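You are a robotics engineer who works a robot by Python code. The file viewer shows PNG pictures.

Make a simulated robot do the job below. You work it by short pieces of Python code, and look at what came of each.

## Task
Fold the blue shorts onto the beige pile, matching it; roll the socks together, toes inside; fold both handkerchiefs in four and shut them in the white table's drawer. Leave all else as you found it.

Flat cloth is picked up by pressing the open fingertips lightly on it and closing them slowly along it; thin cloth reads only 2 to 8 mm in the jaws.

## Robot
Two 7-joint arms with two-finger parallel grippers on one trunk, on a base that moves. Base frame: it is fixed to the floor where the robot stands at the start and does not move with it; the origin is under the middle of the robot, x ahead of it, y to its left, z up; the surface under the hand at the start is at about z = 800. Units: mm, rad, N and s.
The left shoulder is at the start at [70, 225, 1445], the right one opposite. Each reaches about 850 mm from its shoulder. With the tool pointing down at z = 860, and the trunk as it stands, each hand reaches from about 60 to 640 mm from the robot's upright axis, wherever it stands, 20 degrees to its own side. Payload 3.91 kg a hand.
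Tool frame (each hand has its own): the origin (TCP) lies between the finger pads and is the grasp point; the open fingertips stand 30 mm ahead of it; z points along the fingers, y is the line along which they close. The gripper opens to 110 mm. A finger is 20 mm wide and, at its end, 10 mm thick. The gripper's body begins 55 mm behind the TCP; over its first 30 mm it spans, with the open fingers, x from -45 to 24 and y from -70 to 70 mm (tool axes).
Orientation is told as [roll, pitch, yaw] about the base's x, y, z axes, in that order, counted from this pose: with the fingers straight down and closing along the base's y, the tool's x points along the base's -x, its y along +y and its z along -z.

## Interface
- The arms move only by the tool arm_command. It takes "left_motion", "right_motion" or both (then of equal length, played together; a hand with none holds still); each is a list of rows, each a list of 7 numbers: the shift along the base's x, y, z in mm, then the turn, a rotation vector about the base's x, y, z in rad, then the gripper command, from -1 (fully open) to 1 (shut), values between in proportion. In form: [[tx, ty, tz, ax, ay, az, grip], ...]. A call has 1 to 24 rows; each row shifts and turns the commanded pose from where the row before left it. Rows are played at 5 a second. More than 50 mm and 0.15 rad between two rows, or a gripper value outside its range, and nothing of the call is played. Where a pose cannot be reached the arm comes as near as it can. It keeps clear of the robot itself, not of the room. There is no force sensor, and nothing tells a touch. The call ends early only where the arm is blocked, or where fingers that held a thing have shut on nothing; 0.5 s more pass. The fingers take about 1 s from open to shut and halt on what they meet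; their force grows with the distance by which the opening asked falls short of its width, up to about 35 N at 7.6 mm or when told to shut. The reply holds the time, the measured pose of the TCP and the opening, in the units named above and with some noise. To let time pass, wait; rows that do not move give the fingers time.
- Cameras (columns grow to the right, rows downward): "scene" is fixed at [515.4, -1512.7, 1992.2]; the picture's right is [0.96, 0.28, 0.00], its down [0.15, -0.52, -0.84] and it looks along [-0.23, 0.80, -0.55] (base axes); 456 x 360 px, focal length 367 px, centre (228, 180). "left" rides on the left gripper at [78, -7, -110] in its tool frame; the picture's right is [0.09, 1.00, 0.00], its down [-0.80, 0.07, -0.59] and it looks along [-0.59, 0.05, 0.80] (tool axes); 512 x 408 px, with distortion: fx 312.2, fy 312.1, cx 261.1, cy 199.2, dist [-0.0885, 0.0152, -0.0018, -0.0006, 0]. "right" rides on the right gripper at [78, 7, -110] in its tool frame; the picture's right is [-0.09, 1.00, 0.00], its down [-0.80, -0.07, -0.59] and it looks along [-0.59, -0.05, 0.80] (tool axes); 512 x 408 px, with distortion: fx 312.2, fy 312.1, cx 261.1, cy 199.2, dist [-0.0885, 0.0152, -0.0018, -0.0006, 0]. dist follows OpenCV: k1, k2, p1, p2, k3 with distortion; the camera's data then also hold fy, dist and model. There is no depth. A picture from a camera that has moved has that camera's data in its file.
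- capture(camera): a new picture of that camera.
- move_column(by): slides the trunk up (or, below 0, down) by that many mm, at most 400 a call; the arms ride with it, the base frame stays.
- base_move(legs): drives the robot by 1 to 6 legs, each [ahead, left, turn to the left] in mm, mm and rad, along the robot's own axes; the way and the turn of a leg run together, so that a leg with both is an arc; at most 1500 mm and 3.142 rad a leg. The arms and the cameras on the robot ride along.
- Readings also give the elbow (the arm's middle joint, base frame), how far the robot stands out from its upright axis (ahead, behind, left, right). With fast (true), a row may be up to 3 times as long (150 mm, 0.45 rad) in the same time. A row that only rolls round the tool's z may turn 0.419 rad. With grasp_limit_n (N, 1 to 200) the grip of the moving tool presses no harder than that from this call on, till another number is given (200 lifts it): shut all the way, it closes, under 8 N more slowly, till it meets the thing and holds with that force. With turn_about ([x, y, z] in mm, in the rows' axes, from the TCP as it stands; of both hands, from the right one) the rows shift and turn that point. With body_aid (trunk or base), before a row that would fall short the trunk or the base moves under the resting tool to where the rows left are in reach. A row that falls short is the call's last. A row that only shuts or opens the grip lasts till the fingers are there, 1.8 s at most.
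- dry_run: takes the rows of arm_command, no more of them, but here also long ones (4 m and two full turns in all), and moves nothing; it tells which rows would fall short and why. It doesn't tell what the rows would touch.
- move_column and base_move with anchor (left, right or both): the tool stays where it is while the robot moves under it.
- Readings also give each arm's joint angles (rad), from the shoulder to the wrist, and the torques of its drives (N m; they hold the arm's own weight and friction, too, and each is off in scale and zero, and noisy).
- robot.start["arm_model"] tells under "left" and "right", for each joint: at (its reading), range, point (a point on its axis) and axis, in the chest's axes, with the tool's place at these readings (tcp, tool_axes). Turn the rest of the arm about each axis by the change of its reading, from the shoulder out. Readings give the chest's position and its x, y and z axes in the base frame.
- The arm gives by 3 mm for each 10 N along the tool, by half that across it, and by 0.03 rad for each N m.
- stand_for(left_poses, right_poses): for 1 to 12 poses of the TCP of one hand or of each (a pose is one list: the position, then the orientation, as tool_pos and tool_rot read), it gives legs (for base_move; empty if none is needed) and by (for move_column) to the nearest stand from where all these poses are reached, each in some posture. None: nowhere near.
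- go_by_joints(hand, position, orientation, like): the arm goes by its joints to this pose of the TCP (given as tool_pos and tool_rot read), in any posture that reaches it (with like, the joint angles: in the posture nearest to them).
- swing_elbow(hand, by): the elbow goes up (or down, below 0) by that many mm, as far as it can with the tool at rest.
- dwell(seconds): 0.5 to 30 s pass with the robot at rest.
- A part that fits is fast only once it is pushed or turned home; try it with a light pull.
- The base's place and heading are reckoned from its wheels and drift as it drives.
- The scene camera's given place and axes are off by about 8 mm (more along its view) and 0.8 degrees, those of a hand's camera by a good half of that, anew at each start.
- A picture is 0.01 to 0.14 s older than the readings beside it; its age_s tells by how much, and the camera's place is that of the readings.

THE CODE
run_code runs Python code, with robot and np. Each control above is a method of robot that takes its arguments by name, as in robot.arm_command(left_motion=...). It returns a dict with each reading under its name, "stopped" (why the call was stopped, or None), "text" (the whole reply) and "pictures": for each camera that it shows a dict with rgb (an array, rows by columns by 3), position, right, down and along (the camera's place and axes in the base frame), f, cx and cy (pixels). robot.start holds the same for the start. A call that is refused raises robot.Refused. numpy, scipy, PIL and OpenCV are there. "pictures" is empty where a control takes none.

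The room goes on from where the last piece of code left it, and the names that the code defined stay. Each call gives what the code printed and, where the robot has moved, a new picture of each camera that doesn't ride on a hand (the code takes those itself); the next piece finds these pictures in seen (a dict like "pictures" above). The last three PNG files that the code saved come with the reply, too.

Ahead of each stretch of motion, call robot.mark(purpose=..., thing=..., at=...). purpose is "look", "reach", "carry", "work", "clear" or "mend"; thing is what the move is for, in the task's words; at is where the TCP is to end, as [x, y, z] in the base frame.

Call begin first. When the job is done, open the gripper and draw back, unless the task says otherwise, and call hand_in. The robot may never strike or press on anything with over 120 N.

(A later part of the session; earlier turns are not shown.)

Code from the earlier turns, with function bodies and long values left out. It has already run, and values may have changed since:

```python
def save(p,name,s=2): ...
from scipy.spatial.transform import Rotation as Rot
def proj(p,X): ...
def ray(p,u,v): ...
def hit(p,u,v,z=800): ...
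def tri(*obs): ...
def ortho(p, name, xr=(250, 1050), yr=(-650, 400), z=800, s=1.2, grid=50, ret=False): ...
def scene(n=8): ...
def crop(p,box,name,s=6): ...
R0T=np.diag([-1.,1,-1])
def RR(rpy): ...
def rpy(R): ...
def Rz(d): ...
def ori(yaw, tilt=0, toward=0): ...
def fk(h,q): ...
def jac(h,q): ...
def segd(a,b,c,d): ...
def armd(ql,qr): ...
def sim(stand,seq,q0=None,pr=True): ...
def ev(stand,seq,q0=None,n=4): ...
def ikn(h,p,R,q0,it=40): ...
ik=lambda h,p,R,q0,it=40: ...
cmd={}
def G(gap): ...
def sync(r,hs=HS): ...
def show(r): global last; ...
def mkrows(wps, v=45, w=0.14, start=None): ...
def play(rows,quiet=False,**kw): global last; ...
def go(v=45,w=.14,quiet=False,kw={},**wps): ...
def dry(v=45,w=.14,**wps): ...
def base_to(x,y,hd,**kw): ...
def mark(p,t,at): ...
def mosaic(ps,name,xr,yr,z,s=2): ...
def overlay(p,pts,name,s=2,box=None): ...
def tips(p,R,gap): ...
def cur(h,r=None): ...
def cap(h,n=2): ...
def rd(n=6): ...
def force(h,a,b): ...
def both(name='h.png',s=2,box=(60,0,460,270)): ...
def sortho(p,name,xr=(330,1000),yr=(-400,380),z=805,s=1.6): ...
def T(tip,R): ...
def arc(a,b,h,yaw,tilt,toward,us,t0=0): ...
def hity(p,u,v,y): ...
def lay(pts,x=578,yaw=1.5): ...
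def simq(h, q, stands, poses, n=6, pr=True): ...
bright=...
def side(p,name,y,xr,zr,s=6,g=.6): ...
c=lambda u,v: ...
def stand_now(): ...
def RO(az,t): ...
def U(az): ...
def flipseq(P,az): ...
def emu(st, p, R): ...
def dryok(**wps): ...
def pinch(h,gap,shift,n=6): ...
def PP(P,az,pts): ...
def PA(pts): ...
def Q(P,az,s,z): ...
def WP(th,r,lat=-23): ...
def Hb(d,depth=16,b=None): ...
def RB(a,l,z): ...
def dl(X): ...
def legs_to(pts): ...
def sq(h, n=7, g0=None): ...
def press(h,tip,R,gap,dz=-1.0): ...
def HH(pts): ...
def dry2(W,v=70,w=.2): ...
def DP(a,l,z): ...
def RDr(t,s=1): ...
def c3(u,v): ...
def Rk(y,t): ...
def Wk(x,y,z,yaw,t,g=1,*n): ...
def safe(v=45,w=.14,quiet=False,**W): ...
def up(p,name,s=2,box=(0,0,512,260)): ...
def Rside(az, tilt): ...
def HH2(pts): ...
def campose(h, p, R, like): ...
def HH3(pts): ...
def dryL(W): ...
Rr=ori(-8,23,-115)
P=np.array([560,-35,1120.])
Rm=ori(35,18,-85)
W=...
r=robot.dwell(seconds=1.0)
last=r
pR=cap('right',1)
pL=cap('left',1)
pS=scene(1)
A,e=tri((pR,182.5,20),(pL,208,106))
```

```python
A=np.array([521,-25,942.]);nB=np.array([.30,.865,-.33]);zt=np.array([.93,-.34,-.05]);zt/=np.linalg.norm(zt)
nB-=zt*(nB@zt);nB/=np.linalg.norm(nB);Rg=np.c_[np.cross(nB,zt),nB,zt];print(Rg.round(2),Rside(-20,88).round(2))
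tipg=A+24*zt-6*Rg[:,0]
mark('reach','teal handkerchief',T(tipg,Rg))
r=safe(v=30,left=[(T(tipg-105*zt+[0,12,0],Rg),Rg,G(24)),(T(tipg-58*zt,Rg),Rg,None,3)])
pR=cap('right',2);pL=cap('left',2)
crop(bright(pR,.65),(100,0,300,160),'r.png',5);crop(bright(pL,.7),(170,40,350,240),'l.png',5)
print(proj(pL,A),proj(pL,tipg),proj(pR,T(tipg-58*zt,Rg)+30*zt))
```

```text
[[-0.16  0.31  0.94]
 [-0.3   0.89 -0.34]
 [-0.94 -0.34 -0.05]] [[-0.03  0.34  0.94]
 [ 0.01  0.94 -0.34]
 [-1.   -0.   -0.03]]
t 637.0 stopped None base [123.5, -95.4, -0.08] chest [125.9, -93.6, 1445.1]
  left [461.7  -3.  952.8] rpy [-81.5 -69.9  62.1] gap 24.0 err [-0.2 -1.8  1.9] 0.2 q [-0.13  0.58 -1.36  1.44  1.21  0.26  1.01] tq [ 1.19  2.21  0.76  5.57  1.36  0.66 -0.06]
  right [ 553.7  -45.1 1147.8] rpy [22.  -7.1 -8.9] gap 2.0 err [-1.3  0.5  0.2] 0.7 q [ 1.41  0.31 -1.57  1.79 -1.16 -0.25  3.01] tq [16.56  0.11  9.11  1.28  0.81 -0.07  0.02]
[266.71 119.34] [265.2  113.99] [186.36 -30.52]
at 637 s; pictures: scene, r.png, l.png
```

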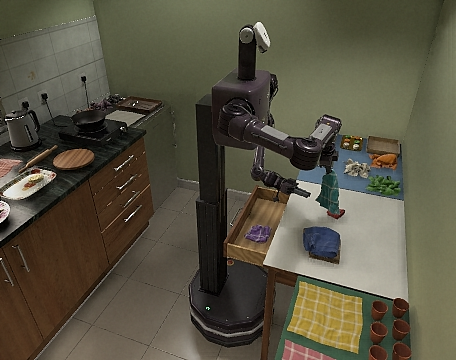

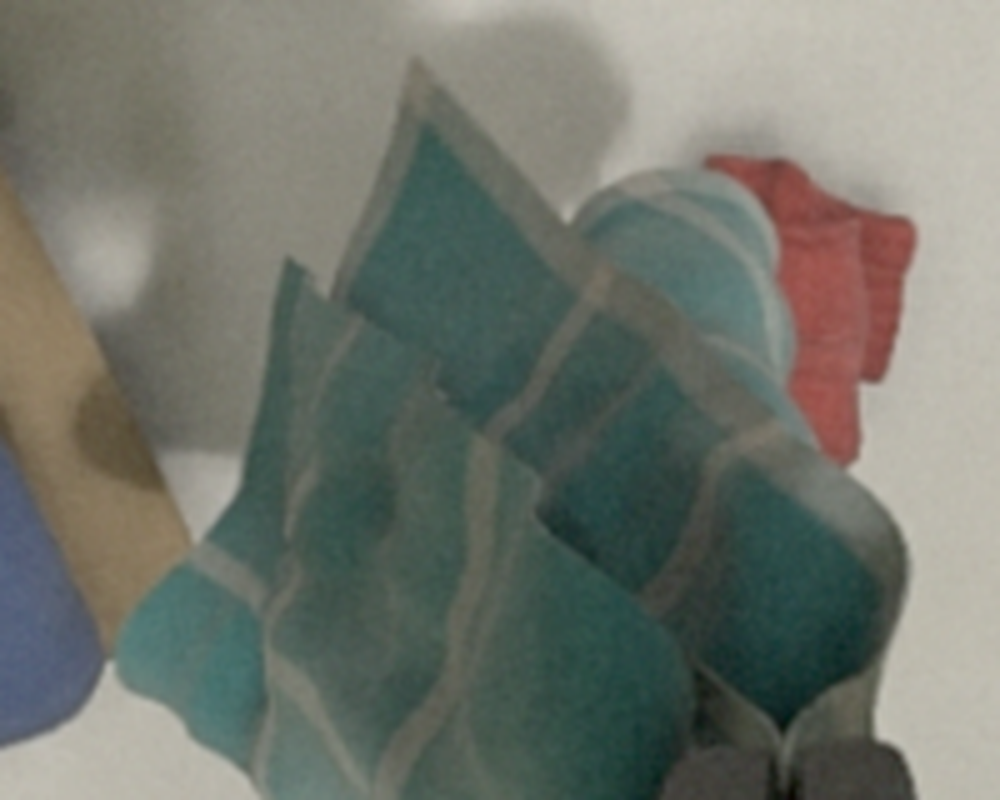

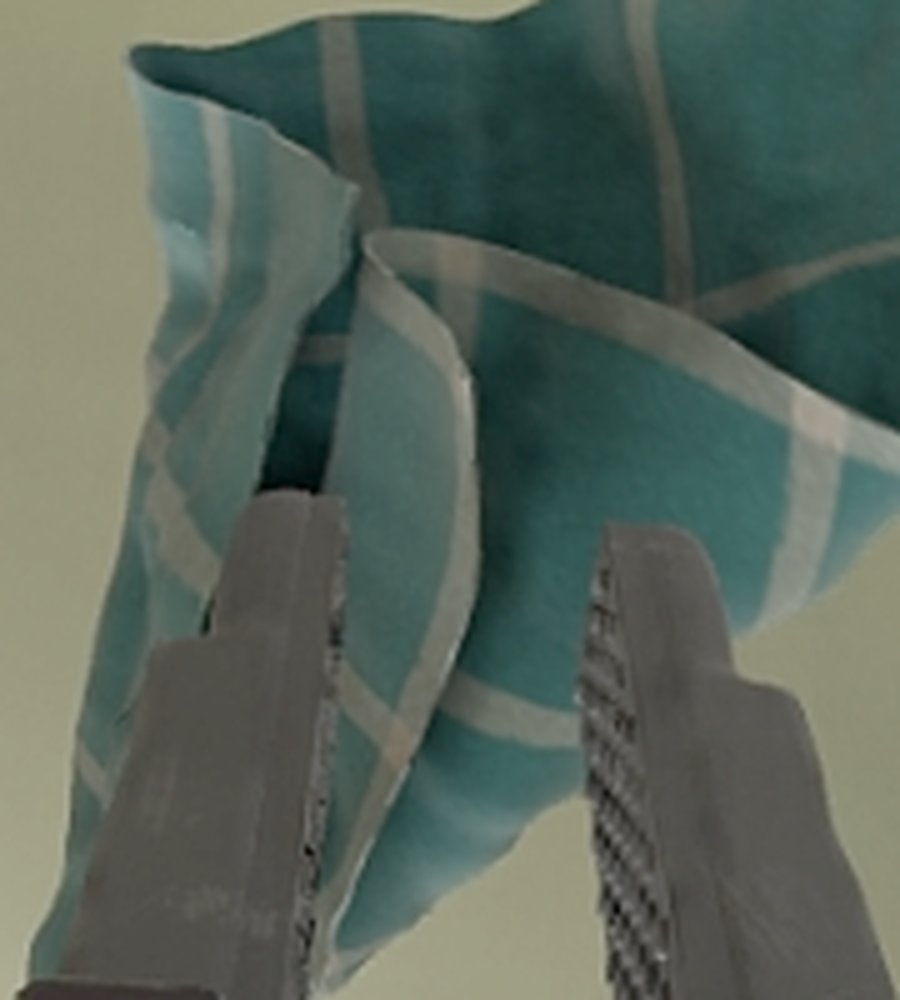

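```python
A2,e=tri((pR,183.4,11.4),(pL,263.6,115));print(A2,e)
d=ray(pL,263.6,115);A3=pL['position']+d*((A2-pL['position'])@d);print(A3)
off=np.array(last['left_tool_pos'])-cmd['left'][0]
tipg=A3+24*zt-6*Rg[:,0]-2*nB-off
r=safe(v=20,left=[(T(tipg,Rg),Rg,None),(None,None,None,1)])
pR=cap('right',1);pL=cap('left',1)
crop(bright(pR,.65),(100,0,300,160),'r.png',5);crop(bright(pL,.7),(170,40,350,240),'l.png',5)
```

```text
[519.03 -25.01 940.38] [array([-2.8,  0.4]), array([3.4, 2.5])]
[518.71 -27.35 940.  ]
t 638.7 stopped None base [123.5, -95.4, -0.08] chest [126.0, -93.2, 1445.1]
  left [512.8 -24.6 946.7] rpy [-81.4 -69.9  62. ] gap 24.0 err [-0.9 -1.1  2. ] 0.2 q [-0.04  0.51 -1.31  1.36  1.11  0.22  1.01] tq [3.3  0.99 1.99 5.31 1.27 0.66 0.05]
  right [ 553.5  -44.8 1147.9] rpy [22.  -7.1 -8.9] gap 2.0 err [-1.5  0.8  0.3] 0.7 q [ 1.41  0.31 -1.57  1.79 -1.16 -0.26  3.02] tq [16.91  0.2   8.98  0.86  0.78 -0.04  0.  ]
at 639 s; pictures: scene, r.png, l.png
```

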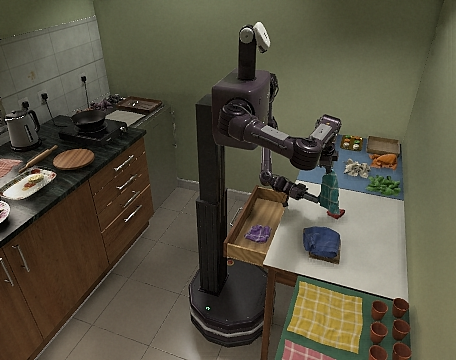

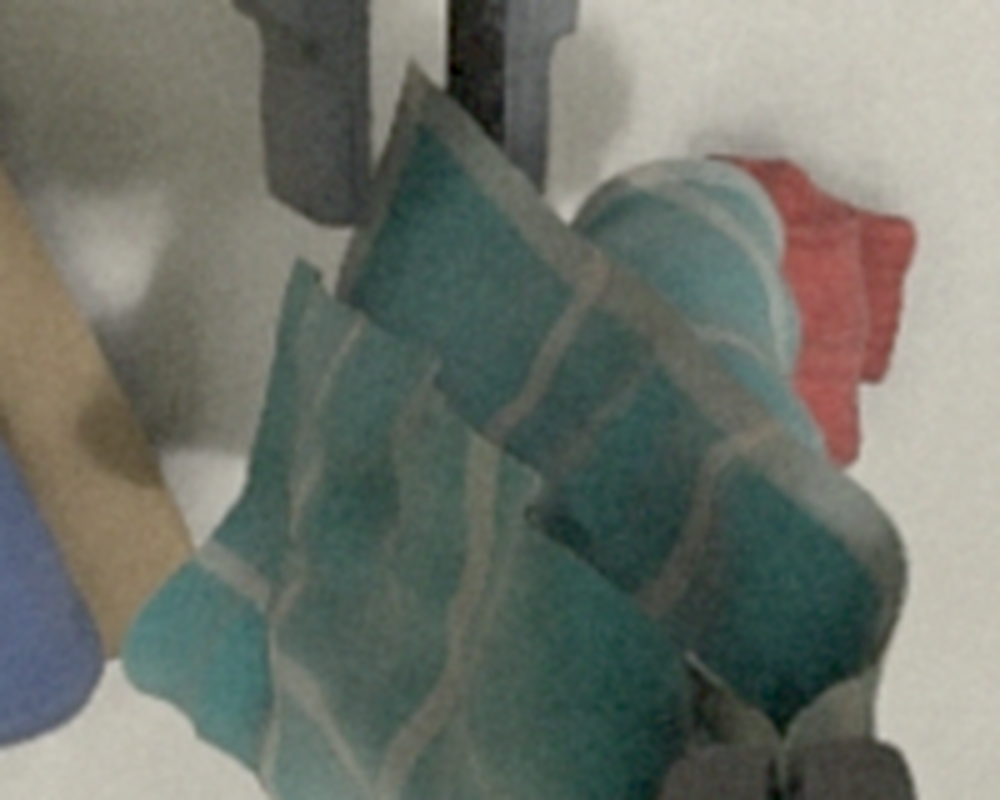

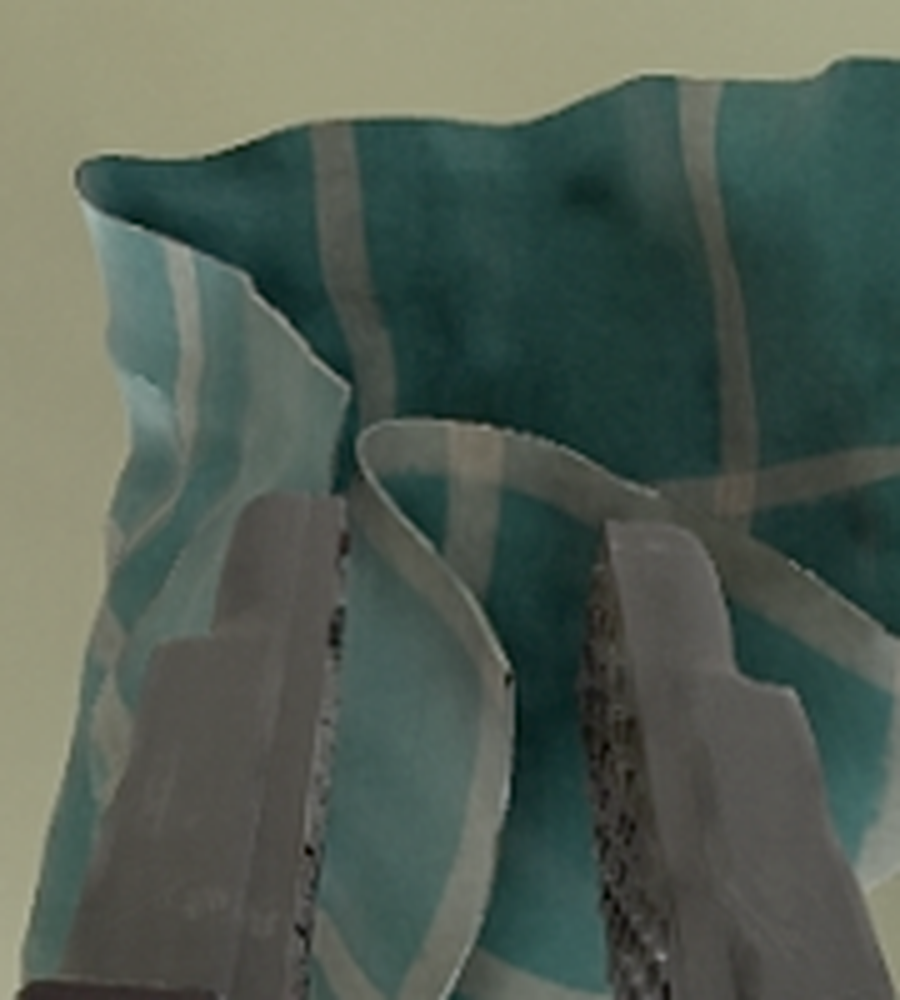

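```python
X,e=tri((pR,182.4,12.4),(pL,272,175));print(Rg.T@(X-np.array(last['left_tool_pos'])),e)
r=go(left=[(cmd['left'][0]+2*zt,None,1,4),(None,None,1,2)])
pR=cap('right',1);pL=cap('left',1)
crop(bright(pR,.65),(100,0,300,160),'r.png',5);crop(bright(pL,.7),(170,40,350,240),'l.png',5)
```

```text
[4.82 4.3  6.86] [array([-1.1,  0.3]), array([1.7, 1.3])]
t 640.7 stopped None base [123.5, -95.4, -0.08] chest [126.2, -93.2, 1445.1]
  left [514.7 -25.5 946.8] rpy [-81.9 -70.   62.5] gap 1.8 err [-0.8 -1.3  2.2] 0.3 q [-0.04  0.5  -1.31  1.36  1.1   0.22  1.01] tq [2.7  0.98 1.65 5.61 1.33 0.74 0.  ]
  right [ 553.7  -44.9 1147.8] rpy [22.  -7.  -8.9] gap 2.0 err [-1.3  0.7  0.2] 0.6 q [ 1.41  0.31 -1.57  1.79 -1.16 -0.26  3.02] tq [16.94 -0.13  8.87  0.98  0.77 -0.04  0.01]
at 641 s; pictures: scene, r.png, l.png
```

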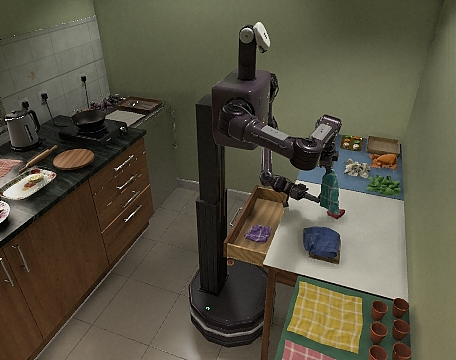

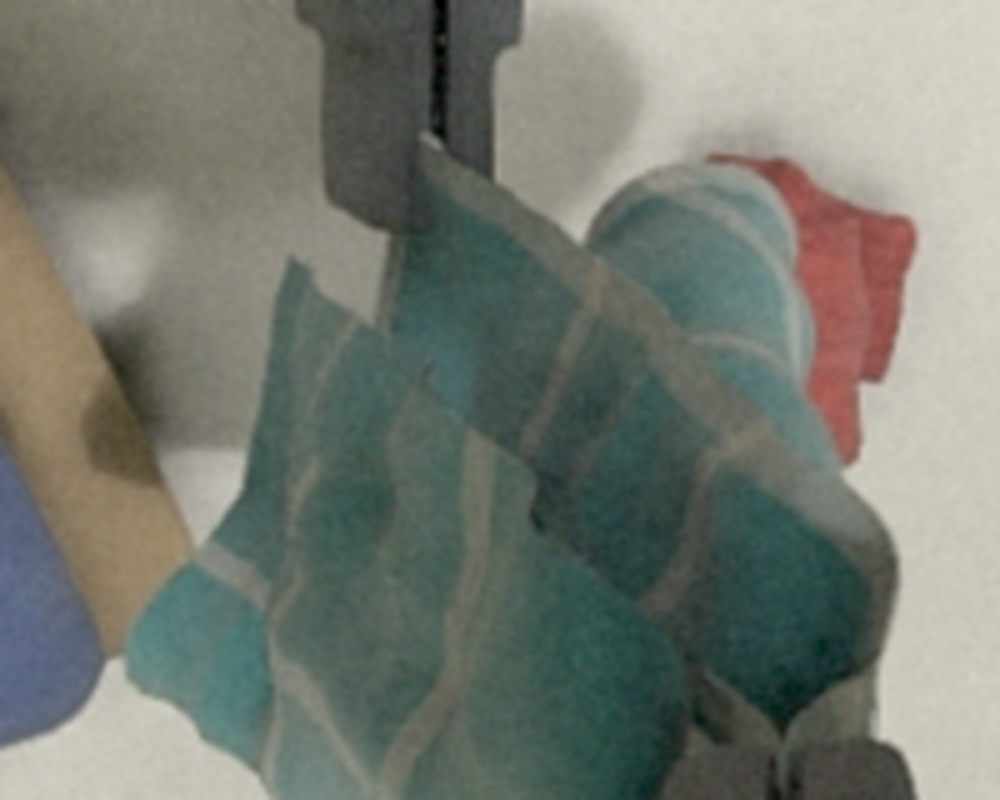

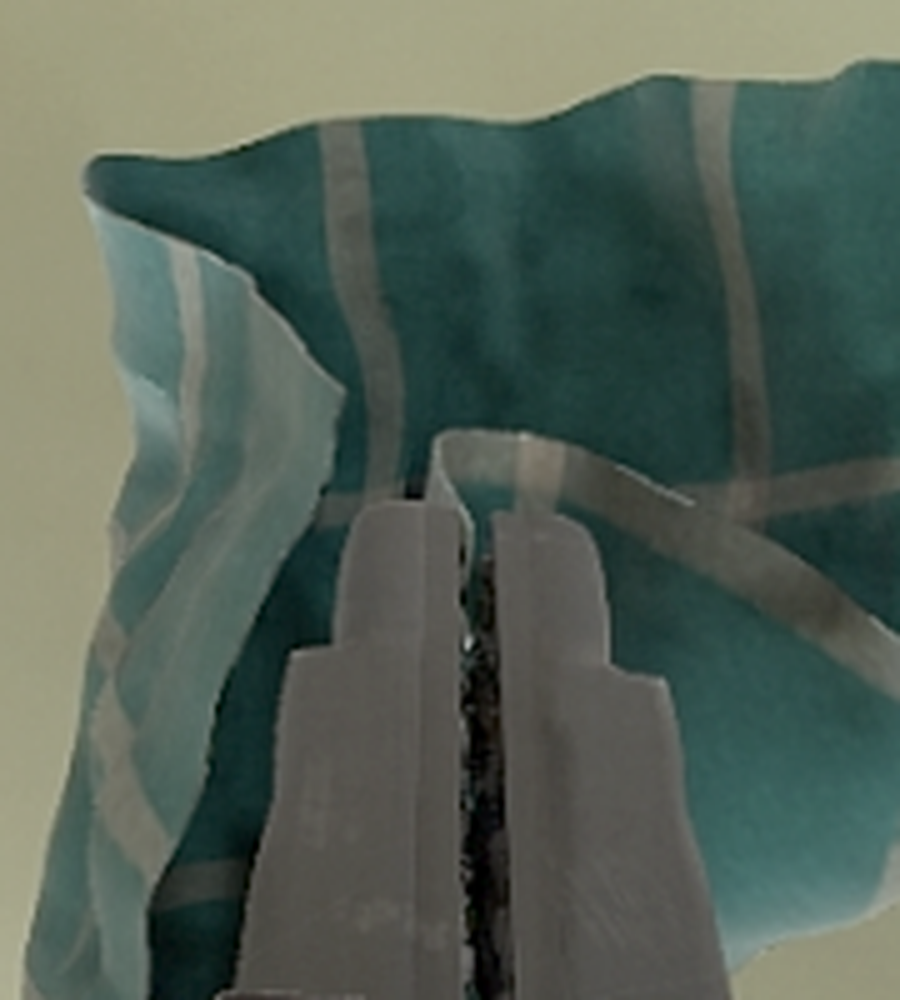

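```python
from scipy.spatial.transform import Slerp
Wf=HH3([(490,15,1085,-4,86,21,12,19,18,15,0)])
RLf=Wf['left'][0][1];RRf=Wf['right'][0][1]
tl0=cmd['left'][0]+30*cmd['left'][1][:,2];tr0=cmd['right'][0]+30*cmd['right'][1][:,2];trf=Wf['right'][0][0]+30*RRf[:,2];tlf=Wf['left'][0][0]+30*RLf[:,2]
sl=Slerp([0,1],Rot.from_matrix([cmd['left'][1],RLf]));sr=Slerp([0,1],Rot.from_matrix([cmd['right'][1],RRf]))
d0=(tl0-tr0)/np.linalg.norm(tl0-tr0);d1=(tlf-trf)/np.linalg.norm(tlf-trf)
W=dict(left=[],right=[])
for u in (.2,.4,.6,.8,1):
    tr=tr0+(trf-tr0)*[u**.7,u,u**3]
    om=np.arccos(d0@d1);d=(np.sin((1-u)*om)*d0+np.sin(u*om)*d1)/np.sin(om);tl=tr+d*(168 if u<1 else np.linalg.norm(tlf-trf))
    RL=sl(u).as_matrix();RR=sr(u).as_matrix();W['left'].append((T(tl,RL),RL,None));W['right'].append((T(tr,RR),RR,None));print(tl.round(),tr.round())
mark('work','teal handkerchief',Wf['left'][0][0])
r=safe(v=28,w=.11,**W)
if r:
    pR=cap('right',1);pL=cap('left',1);pS=scene(1)
    up(pR,'r.png');up(pL,'l.png');crop(pS,(270,130,370,230),'s.png',8)
```

```text
[529.  10. 960.] [ 535.  -42. 1120.]
[523.  49. 982.] [ 520.  -49. 1118.]
[ 519.   79. 1013.] [ 507.  -56. 1112.]
[ 515.   95. 1050.] [ 495.  -64. 1102.]
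[ 511.  100. 1085.] [ 484.  -71. 1085.]
t 645.3 stopped None base [123.5, -95.4, -0.08] chest [126.6, -92.7, 1445.0]
Traceback (most recent call last):
  File "code160", line 7, in safe
    r=go(v=v,w=w,quiet=quiet,**W)
  File "code8", line 43, in go
    def go(v=45,w=.14,quiet=False,kw={},**wps): return play(mkrows(wps,v,w),quiet,**kw)
                                                       ~~~~^^^^^^^^^^^^^^^^^^^^^^^^^^^^
  File "code8", line 41, in play
    if not quiet:show(r)
                 ~~~~^^^
  File "code8", line 14, in show
    p=np.array(r[h+'_tool_pos']);R=RR(r[h+'_tool_rot'])
                                   ~~^^^^^^^^^^^^^^^^^^
TypeError: 'numpy.ndarray' object is not callable
at 645 s; pictures: scene
```

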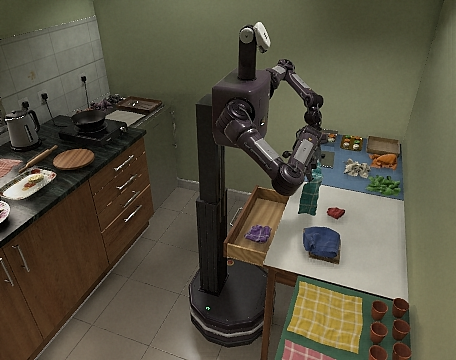

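```python
def RR(rot): return Rot.from_euler('xyz',rot).as_matrix()@R0T
show(last)
pR=cap('right',1);pL=cap('left',1);pS=scene(1)
up(pR,'r.png');up(pL,'l.png');crop(pS,(270,130,370,230),'s.png',8)
```

```text
t 645.3 stopped None base [123.5, -95.4, -0.08] chest [126.6, -92.7, 1445.0]
  left [ 503.5  109.7 1114.6] rpy [  19.3  -18.4 -100.2] gap 1.8 err [ 0.6 -0.4  2.6] 0.5 q [ 0.67  1.53 -1.07  2.35 -0.83 -0.24  0.59] tq [ 5.52  6.83  6.55  2.49  0.98  0.14 -0.08]
  right [ 476.   -80.9 1112.7] rpy [ 21.2 -11.3  -8.3] gap 2.0 err [-1.  -0.1  0.3] 0.2 q [ 1.05  0.45 -1.39  2.08 -1.32 -0.63  3.  ] tq [14.09 -1.18  7.29  2.88  0.64 -0.07  0.09]
at 647 s; pictures: r.png, l.png, s.png
```

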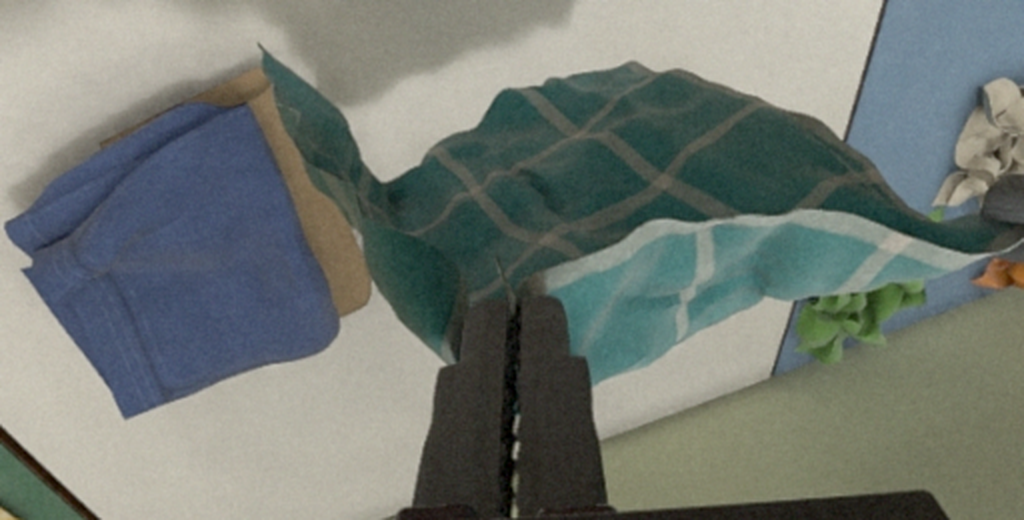

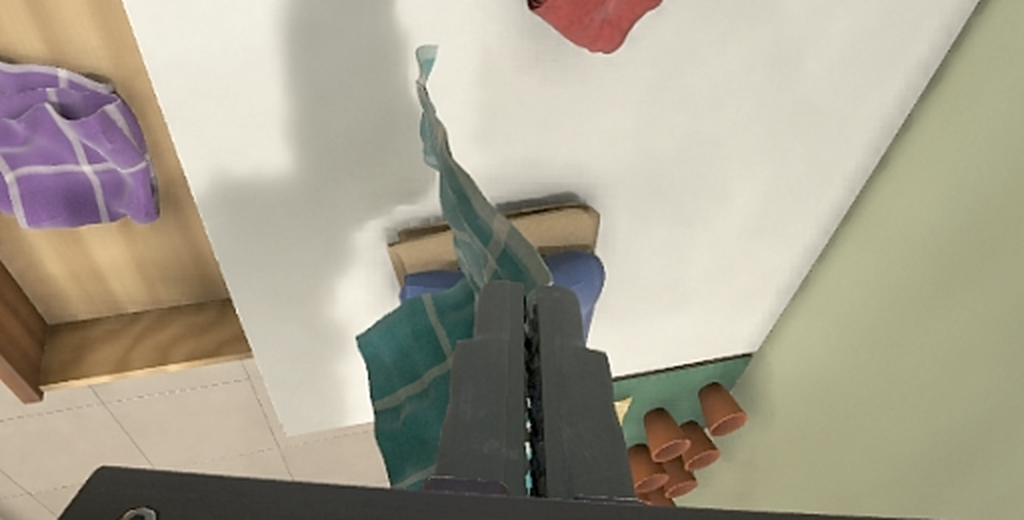

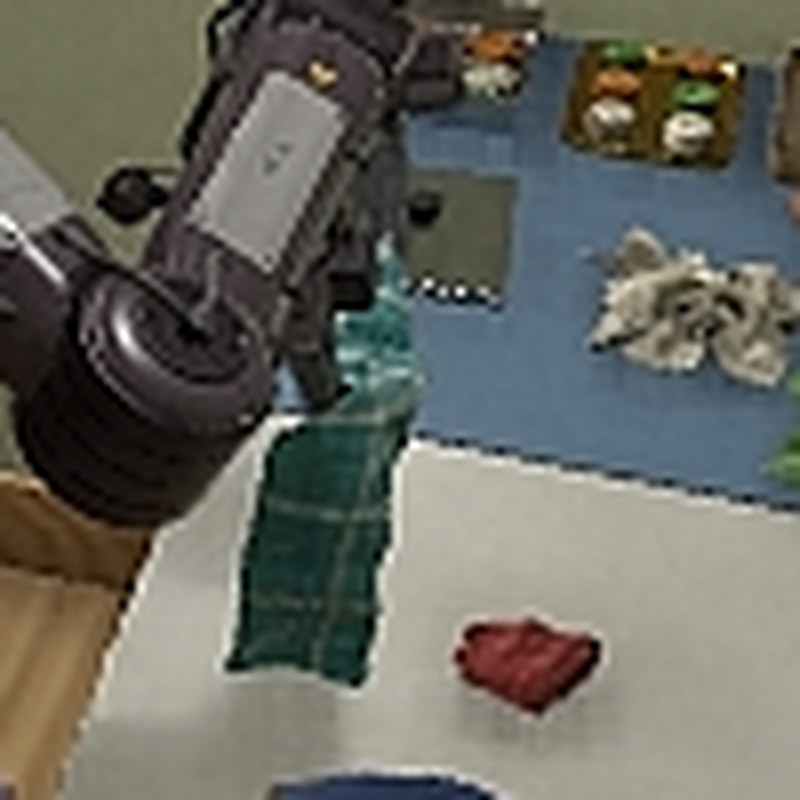

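```python
W=HH3([(440,30,1065,-4,86,21,12,19,18,15,0)])
Rq=ori(32,10,-150);tr=W['right'][0][0]+30*W['right'][0][1][:,2]
W['right']=[(T(tr,Rq),Rq,None)]
r=safe(v=28,w=.12,**W)
if r:
    pR=cap('right',1);pL=cap('left',1);pS=scene(1)
    up(pR,'r.png');up(pL,'l.png');crop(pS,(260,130,360,230),'s.png',8)
```

```text
t 648.5 stopped None base [123.5, -95.4, -0.08] chest [126.2, -91.7, 1444.6]
  left [ 453.2  123.9 1094.1] rpy [  19.2  -18.4 -100.1] gap 1.8 err [ 0.3 -1.2  2.1] 0.4 q [ 0.56  1.69 -1.19  2.44 -0.59 -0.27  0.47] tq [ 4.55  7.12  5.7   2.71  0.82  0.11 -0.02]
  right [ 429.   -58.9 1094.2] rpy [ -0.5 -10.1  32.3] gap 2.0 err [-0.5 -0.5 -0.3] 0.3 q [ 1.54  0.06 -1.86  2.   -1.27 -0.32  2.84] tq [13.27 -0.34  7.58  1.05 -0.05 -0.25  0.03]
at 649 s; pictures: scene, r.png, l.png, s.png
```

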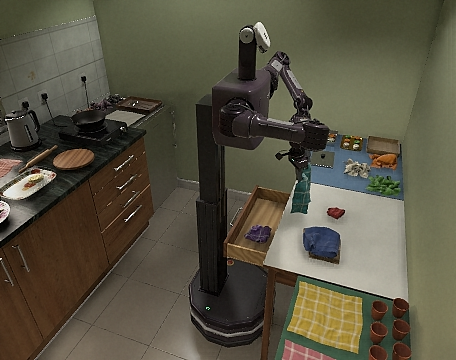

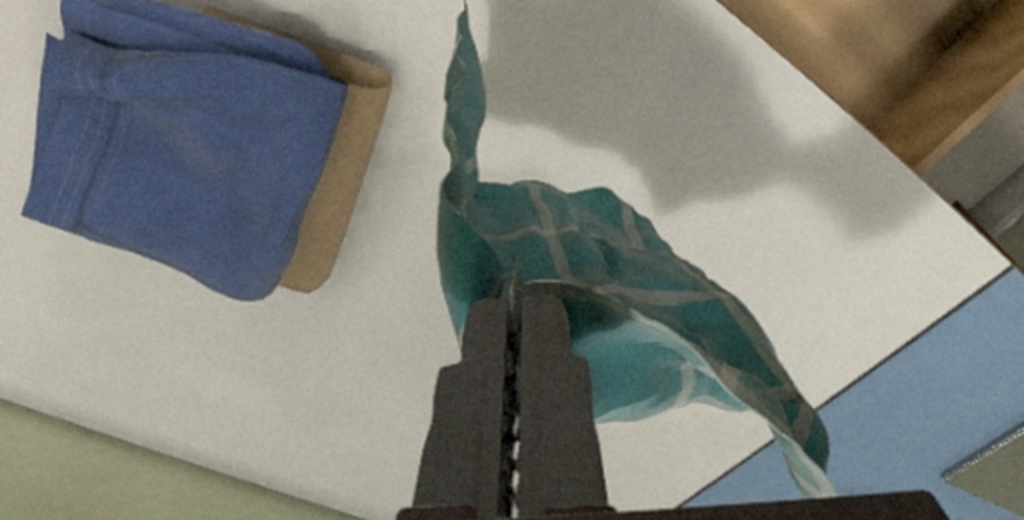

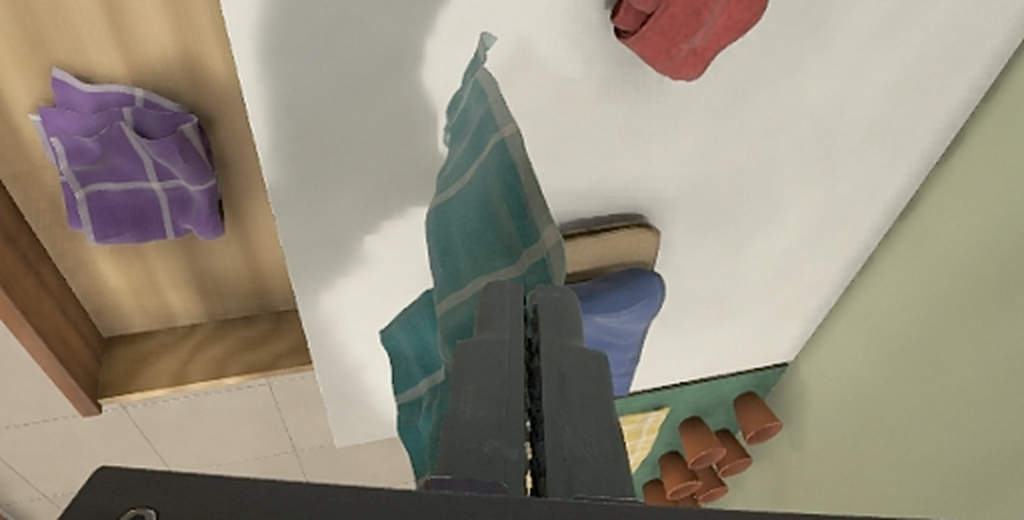

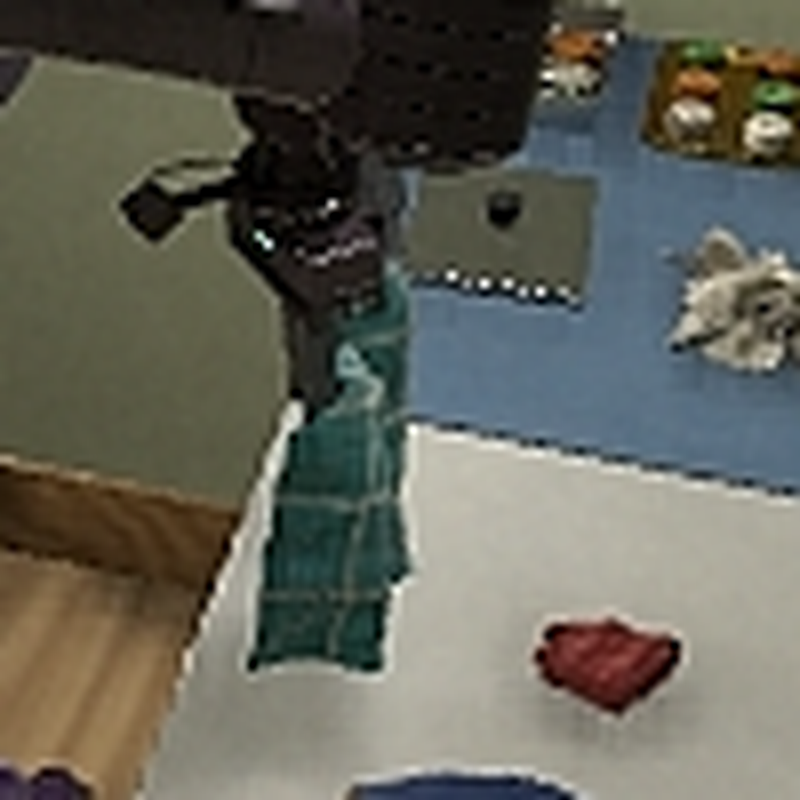

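```python
pR=cap('right',1);pL=cap('left',1);pS=scene(1)
print('C',tri((pL,190,165),(pS,260+250/8,130+668/8)))
print('kink',tri((pR,240,91),(pS,260+385/8,130+672/8)))
print('B',tri((pL,244,16),(pS,260+410/8,130+575/8)))
for z in (840,850,860,870): print(z,hit(pR,240,91,z).round(),hit(pR,305,94,z).round(),hit(pL,244,16,z).round(),hit(pL,190,165,z).round())
up(pL,'l.png')
```

```text
C (array([417.82, -88.31, 887.83]), [array([-0.3,  0.1]), array([0.1, 0. ])])
kink (array([495.29, -46.67, 870.01]), [array([-0. ,  0.6]), array([-0.1,  0.1])])
B (array([503.09,  80.51, 855.41]), [array([-2.6,  0.4]), array([ 0.5, -0. ])])
840 [509. -42. 840.] [477.  29. 840.] [510.  73. 840.] [ 416. -144.  840.]
850 [504. -43. 850.] [473.  26. 850.] [507.  78. 850.] [ 417. -132.  850.]
860 [499. -45. 860.] [469.  22. 860.] [505.  83. 860.] [ 417. -121.  860.]
870 [495. -47. 870.] [465.  18. 870.] [502.  88. 870.] [ 417. -109.  870.]
at 650 s; pictures: l.png
```

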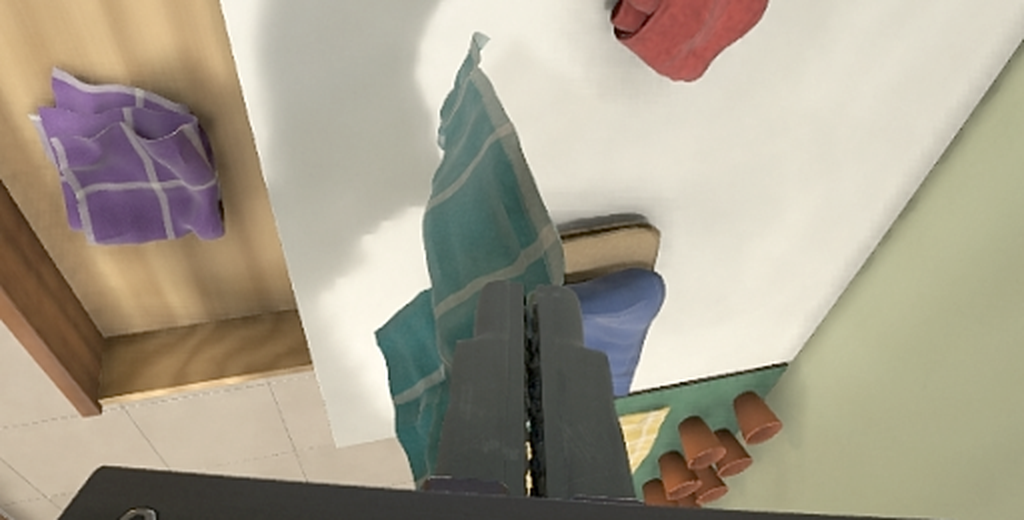

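```python
pts=[(378,30,1018,-4,87,0,0,19,15,15,-6),(390,32,990,-4,87,0,0,19,18,15,-6),(445,36,932,-4,87,0,0,19,30,15,-4),(522,36,888,-4,87,0,0,19,42,17,0),(497,38,876,-4,87,0,0,19,48,18,0)]
W=HH3(pts);Rs=[ori(34,6,-130),ori(34,6,-130),ori(24,8,-120),ori(6,12,-110),ori(-2,12,-110)]
W['right']=[(T(w[0]+30*w[1][:,2],R),R,None) for w,R in zip(W['right'],Rs)]
mark('work','teal handkerchief',W['right'][-1][0])
W1={h:W[h][:3] for h in W};W2={h:W[h][3:] for h in W}
dry2(W,30,.14)
r=safe(v=18,**W1)
if r:
    pR=cap('right',1);pL=cap('left',1);pS=scene(2)
    up(pR,'r.png');up(pL,'l.png');crop(pS,(260,150,360,250),'s.png',8)
```

```text
12 rows every row is in reach
t 652.5 stopped None base [123.5, -95.4, -0.08] chest [126.2, -91.5, 1444.7]
  left [452.4 131.6 954.2] rpy [  31.6  -16.7 -104. ] gap 1.8 err [-0.2 -0.9  1.6] 0.4 q [ 0.28  1.4  -1.46  2.07  0.13 -0.33 -0.1 ] tq [ 3.57  8.91  4.07  4.71  1.05  0.19 -0.01]
  right [435.6 -55.  962.1] rpy [ 4.7 -7.  24.1] gap 2.0 err [-1.2 -0.6  0.4] 0.7 q [ 1.28  0.06 -2.06  1.69 -0.95 -0.41  2.63] tq [14.41 -1.7   7.53  1.92  0.22 -0.04  0.  ]
at 653 s; pictures: scene, r.png, l.png, s.png
```

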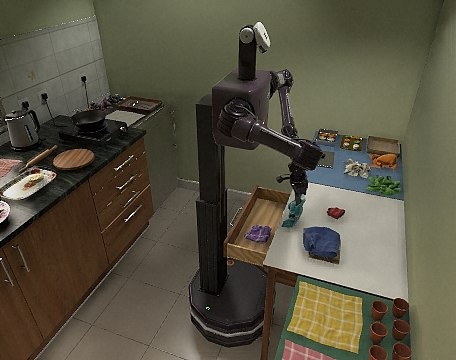

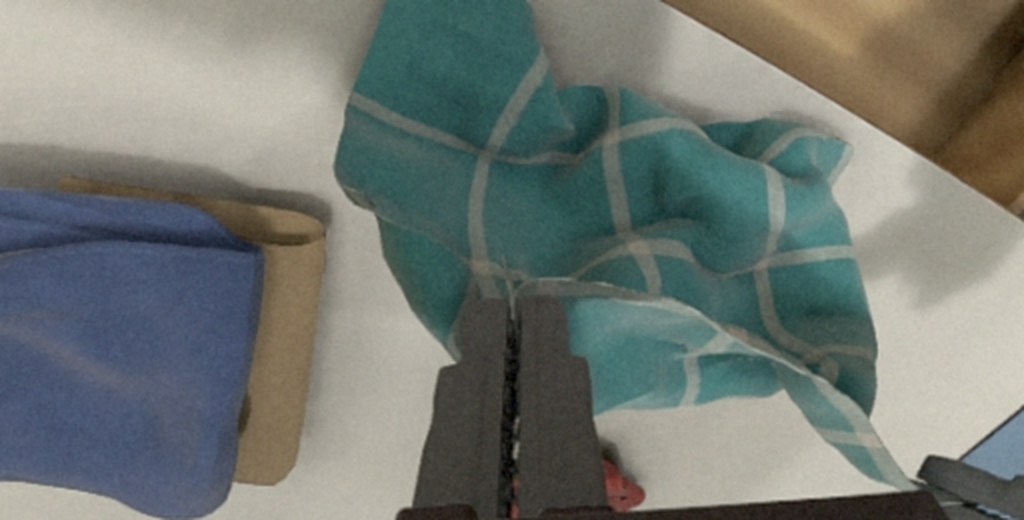

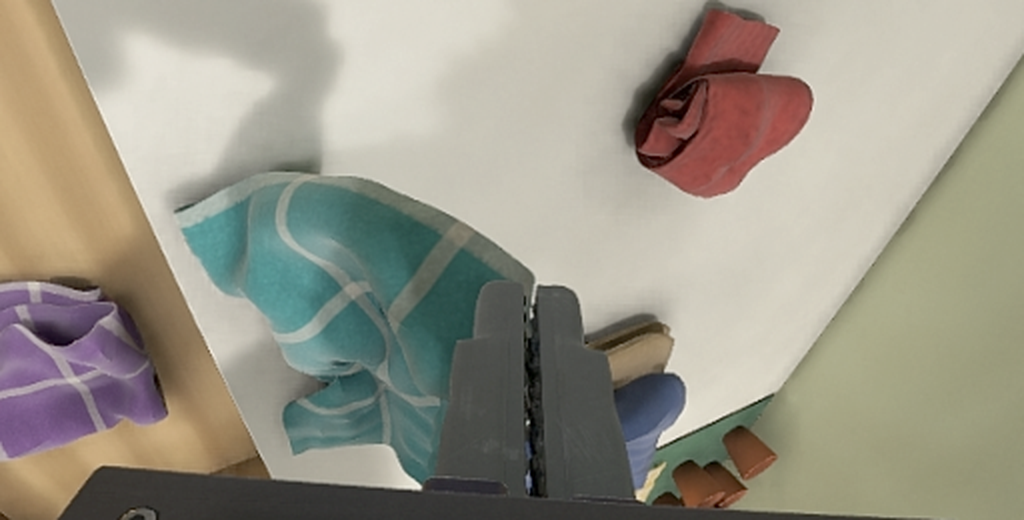

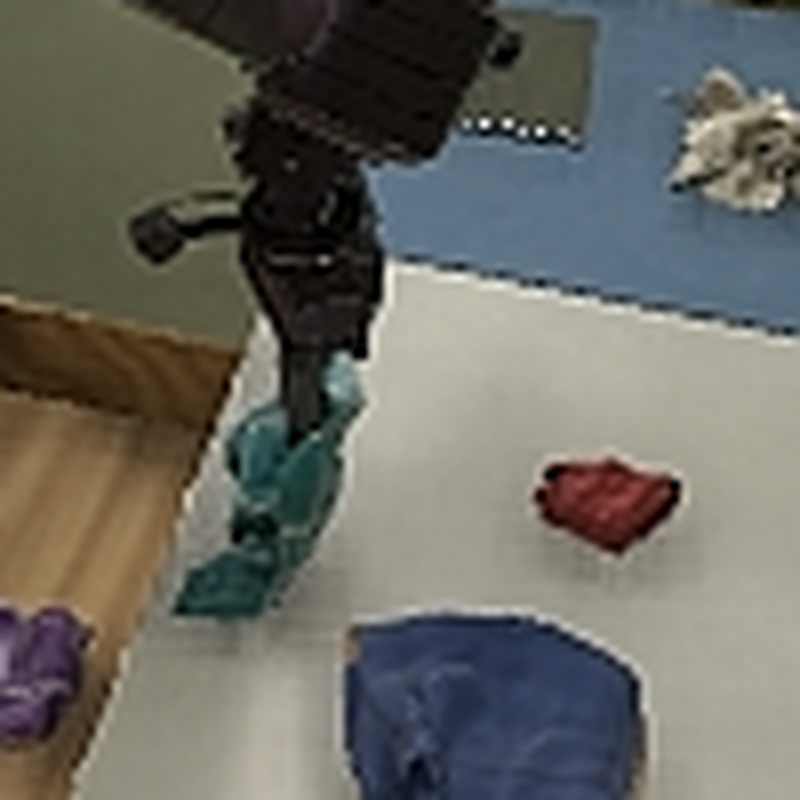

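```python
pts=[(490,38,908,-4,87,0,0,19,38,16,-2),(532,38,884,-4,87,0,0,19,44,17,0),(520,39,872,-4,87,0,0,19,48,18,0)]
W=HH3(pts);Rs=[ori(12,10,-115),ori(2,12,-110),ori(-2,12,-110)]
W['right']=[(T(w[0]+30*w[1][:,2],R),R,None) for w,R in zip(W['right'],Rs)]
r=safe(v=16,**W)
if r:
    pR=cap('right',2);pL=cap('left',2);pS=scene(4)
    up(pR,'r.png');up(pL,'l.png');crop(pS,(260,150,360,250),'s.png',8)
```

```text
t 655.9 stopped None base [123.5, -95.4, -0.08] chest [126.6, -91.8, 1444.8]
  left [523.4 135.  892.1] rpy [  50.   -12.8 -108.4] gap 1.8 err [-0.3 -0.7  1.1] 0.5 q [ 0.25  1.1  -1.51  1.64  0.5  -0.14 -0.28] tq [5.42 7.89 4.11 3.93 1.37 0.31 0.  ]
  right [510.7 -53.9 901.7] rpy [11.1 -4.2 -2.2] gap 2.0 err [-1.1 -0.3  0.4] 0.6 q [ 1.1   0.09 -1.96  1.32 -0.81 -0.34  2.67] tq [15.57 -1.99  6.83  2.4   0.41  0.08  0.06]
at 656 s; pictures: scene, r.png, l.png, s.png
```

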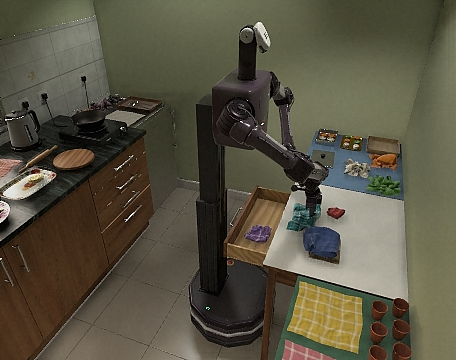

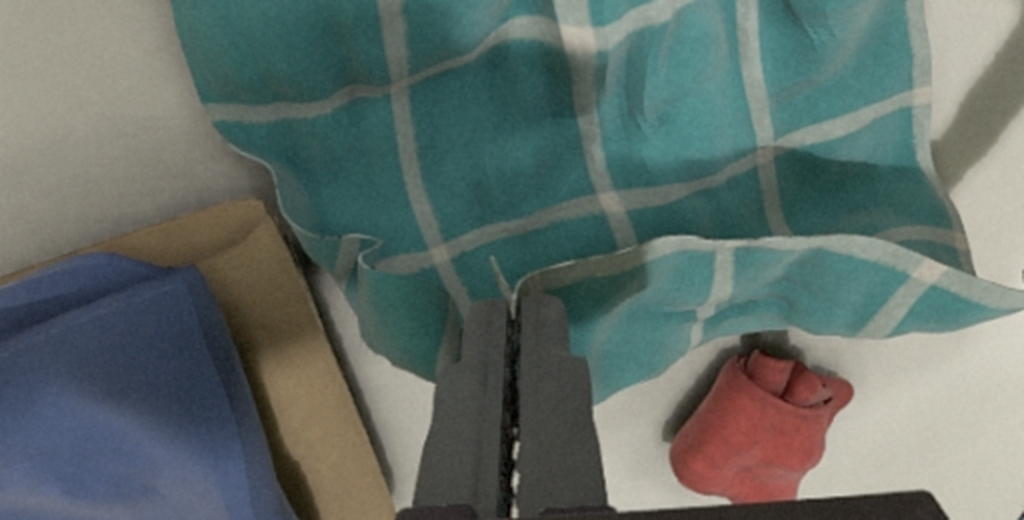

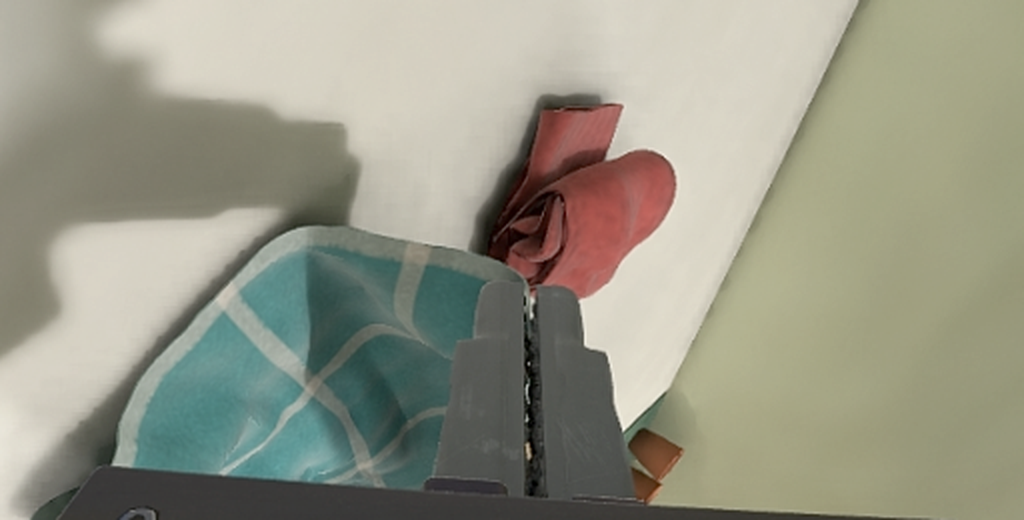

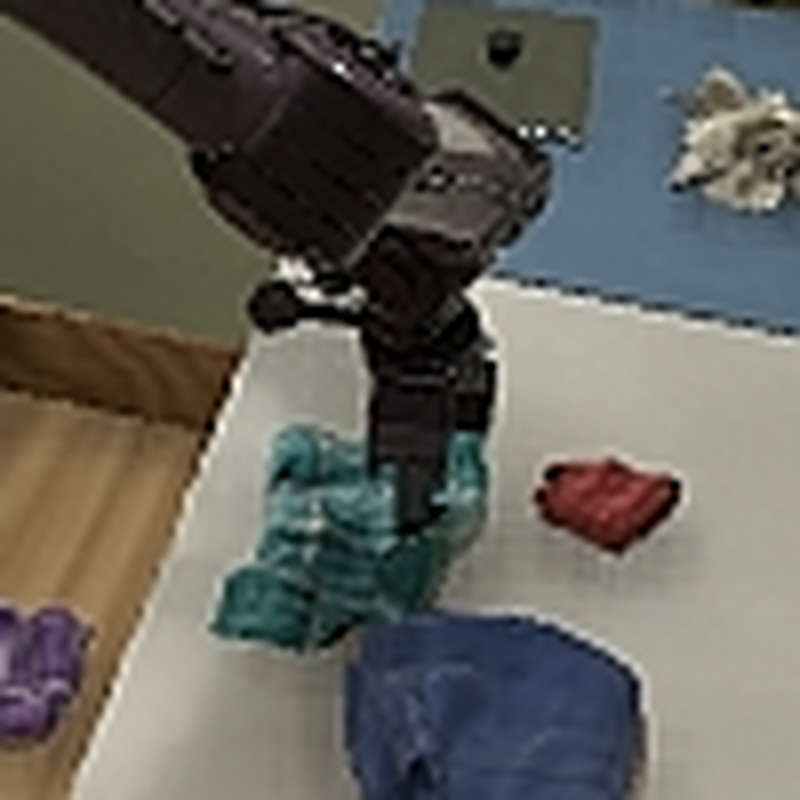

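```python
pS=scene(10)
ortho(bright(pR,.8),'o1.png',(370,600),(-140,180),805,3.2,20)
ortho(bright(pS,.8),'o2.png',(370,600),(-140,180),805,3.2,20)
crop(bright(pS,.8),(280,195,325,240),'s.png',20)
```

```text
at 656 s; pictures: o1.png, o2.png, s.png
```

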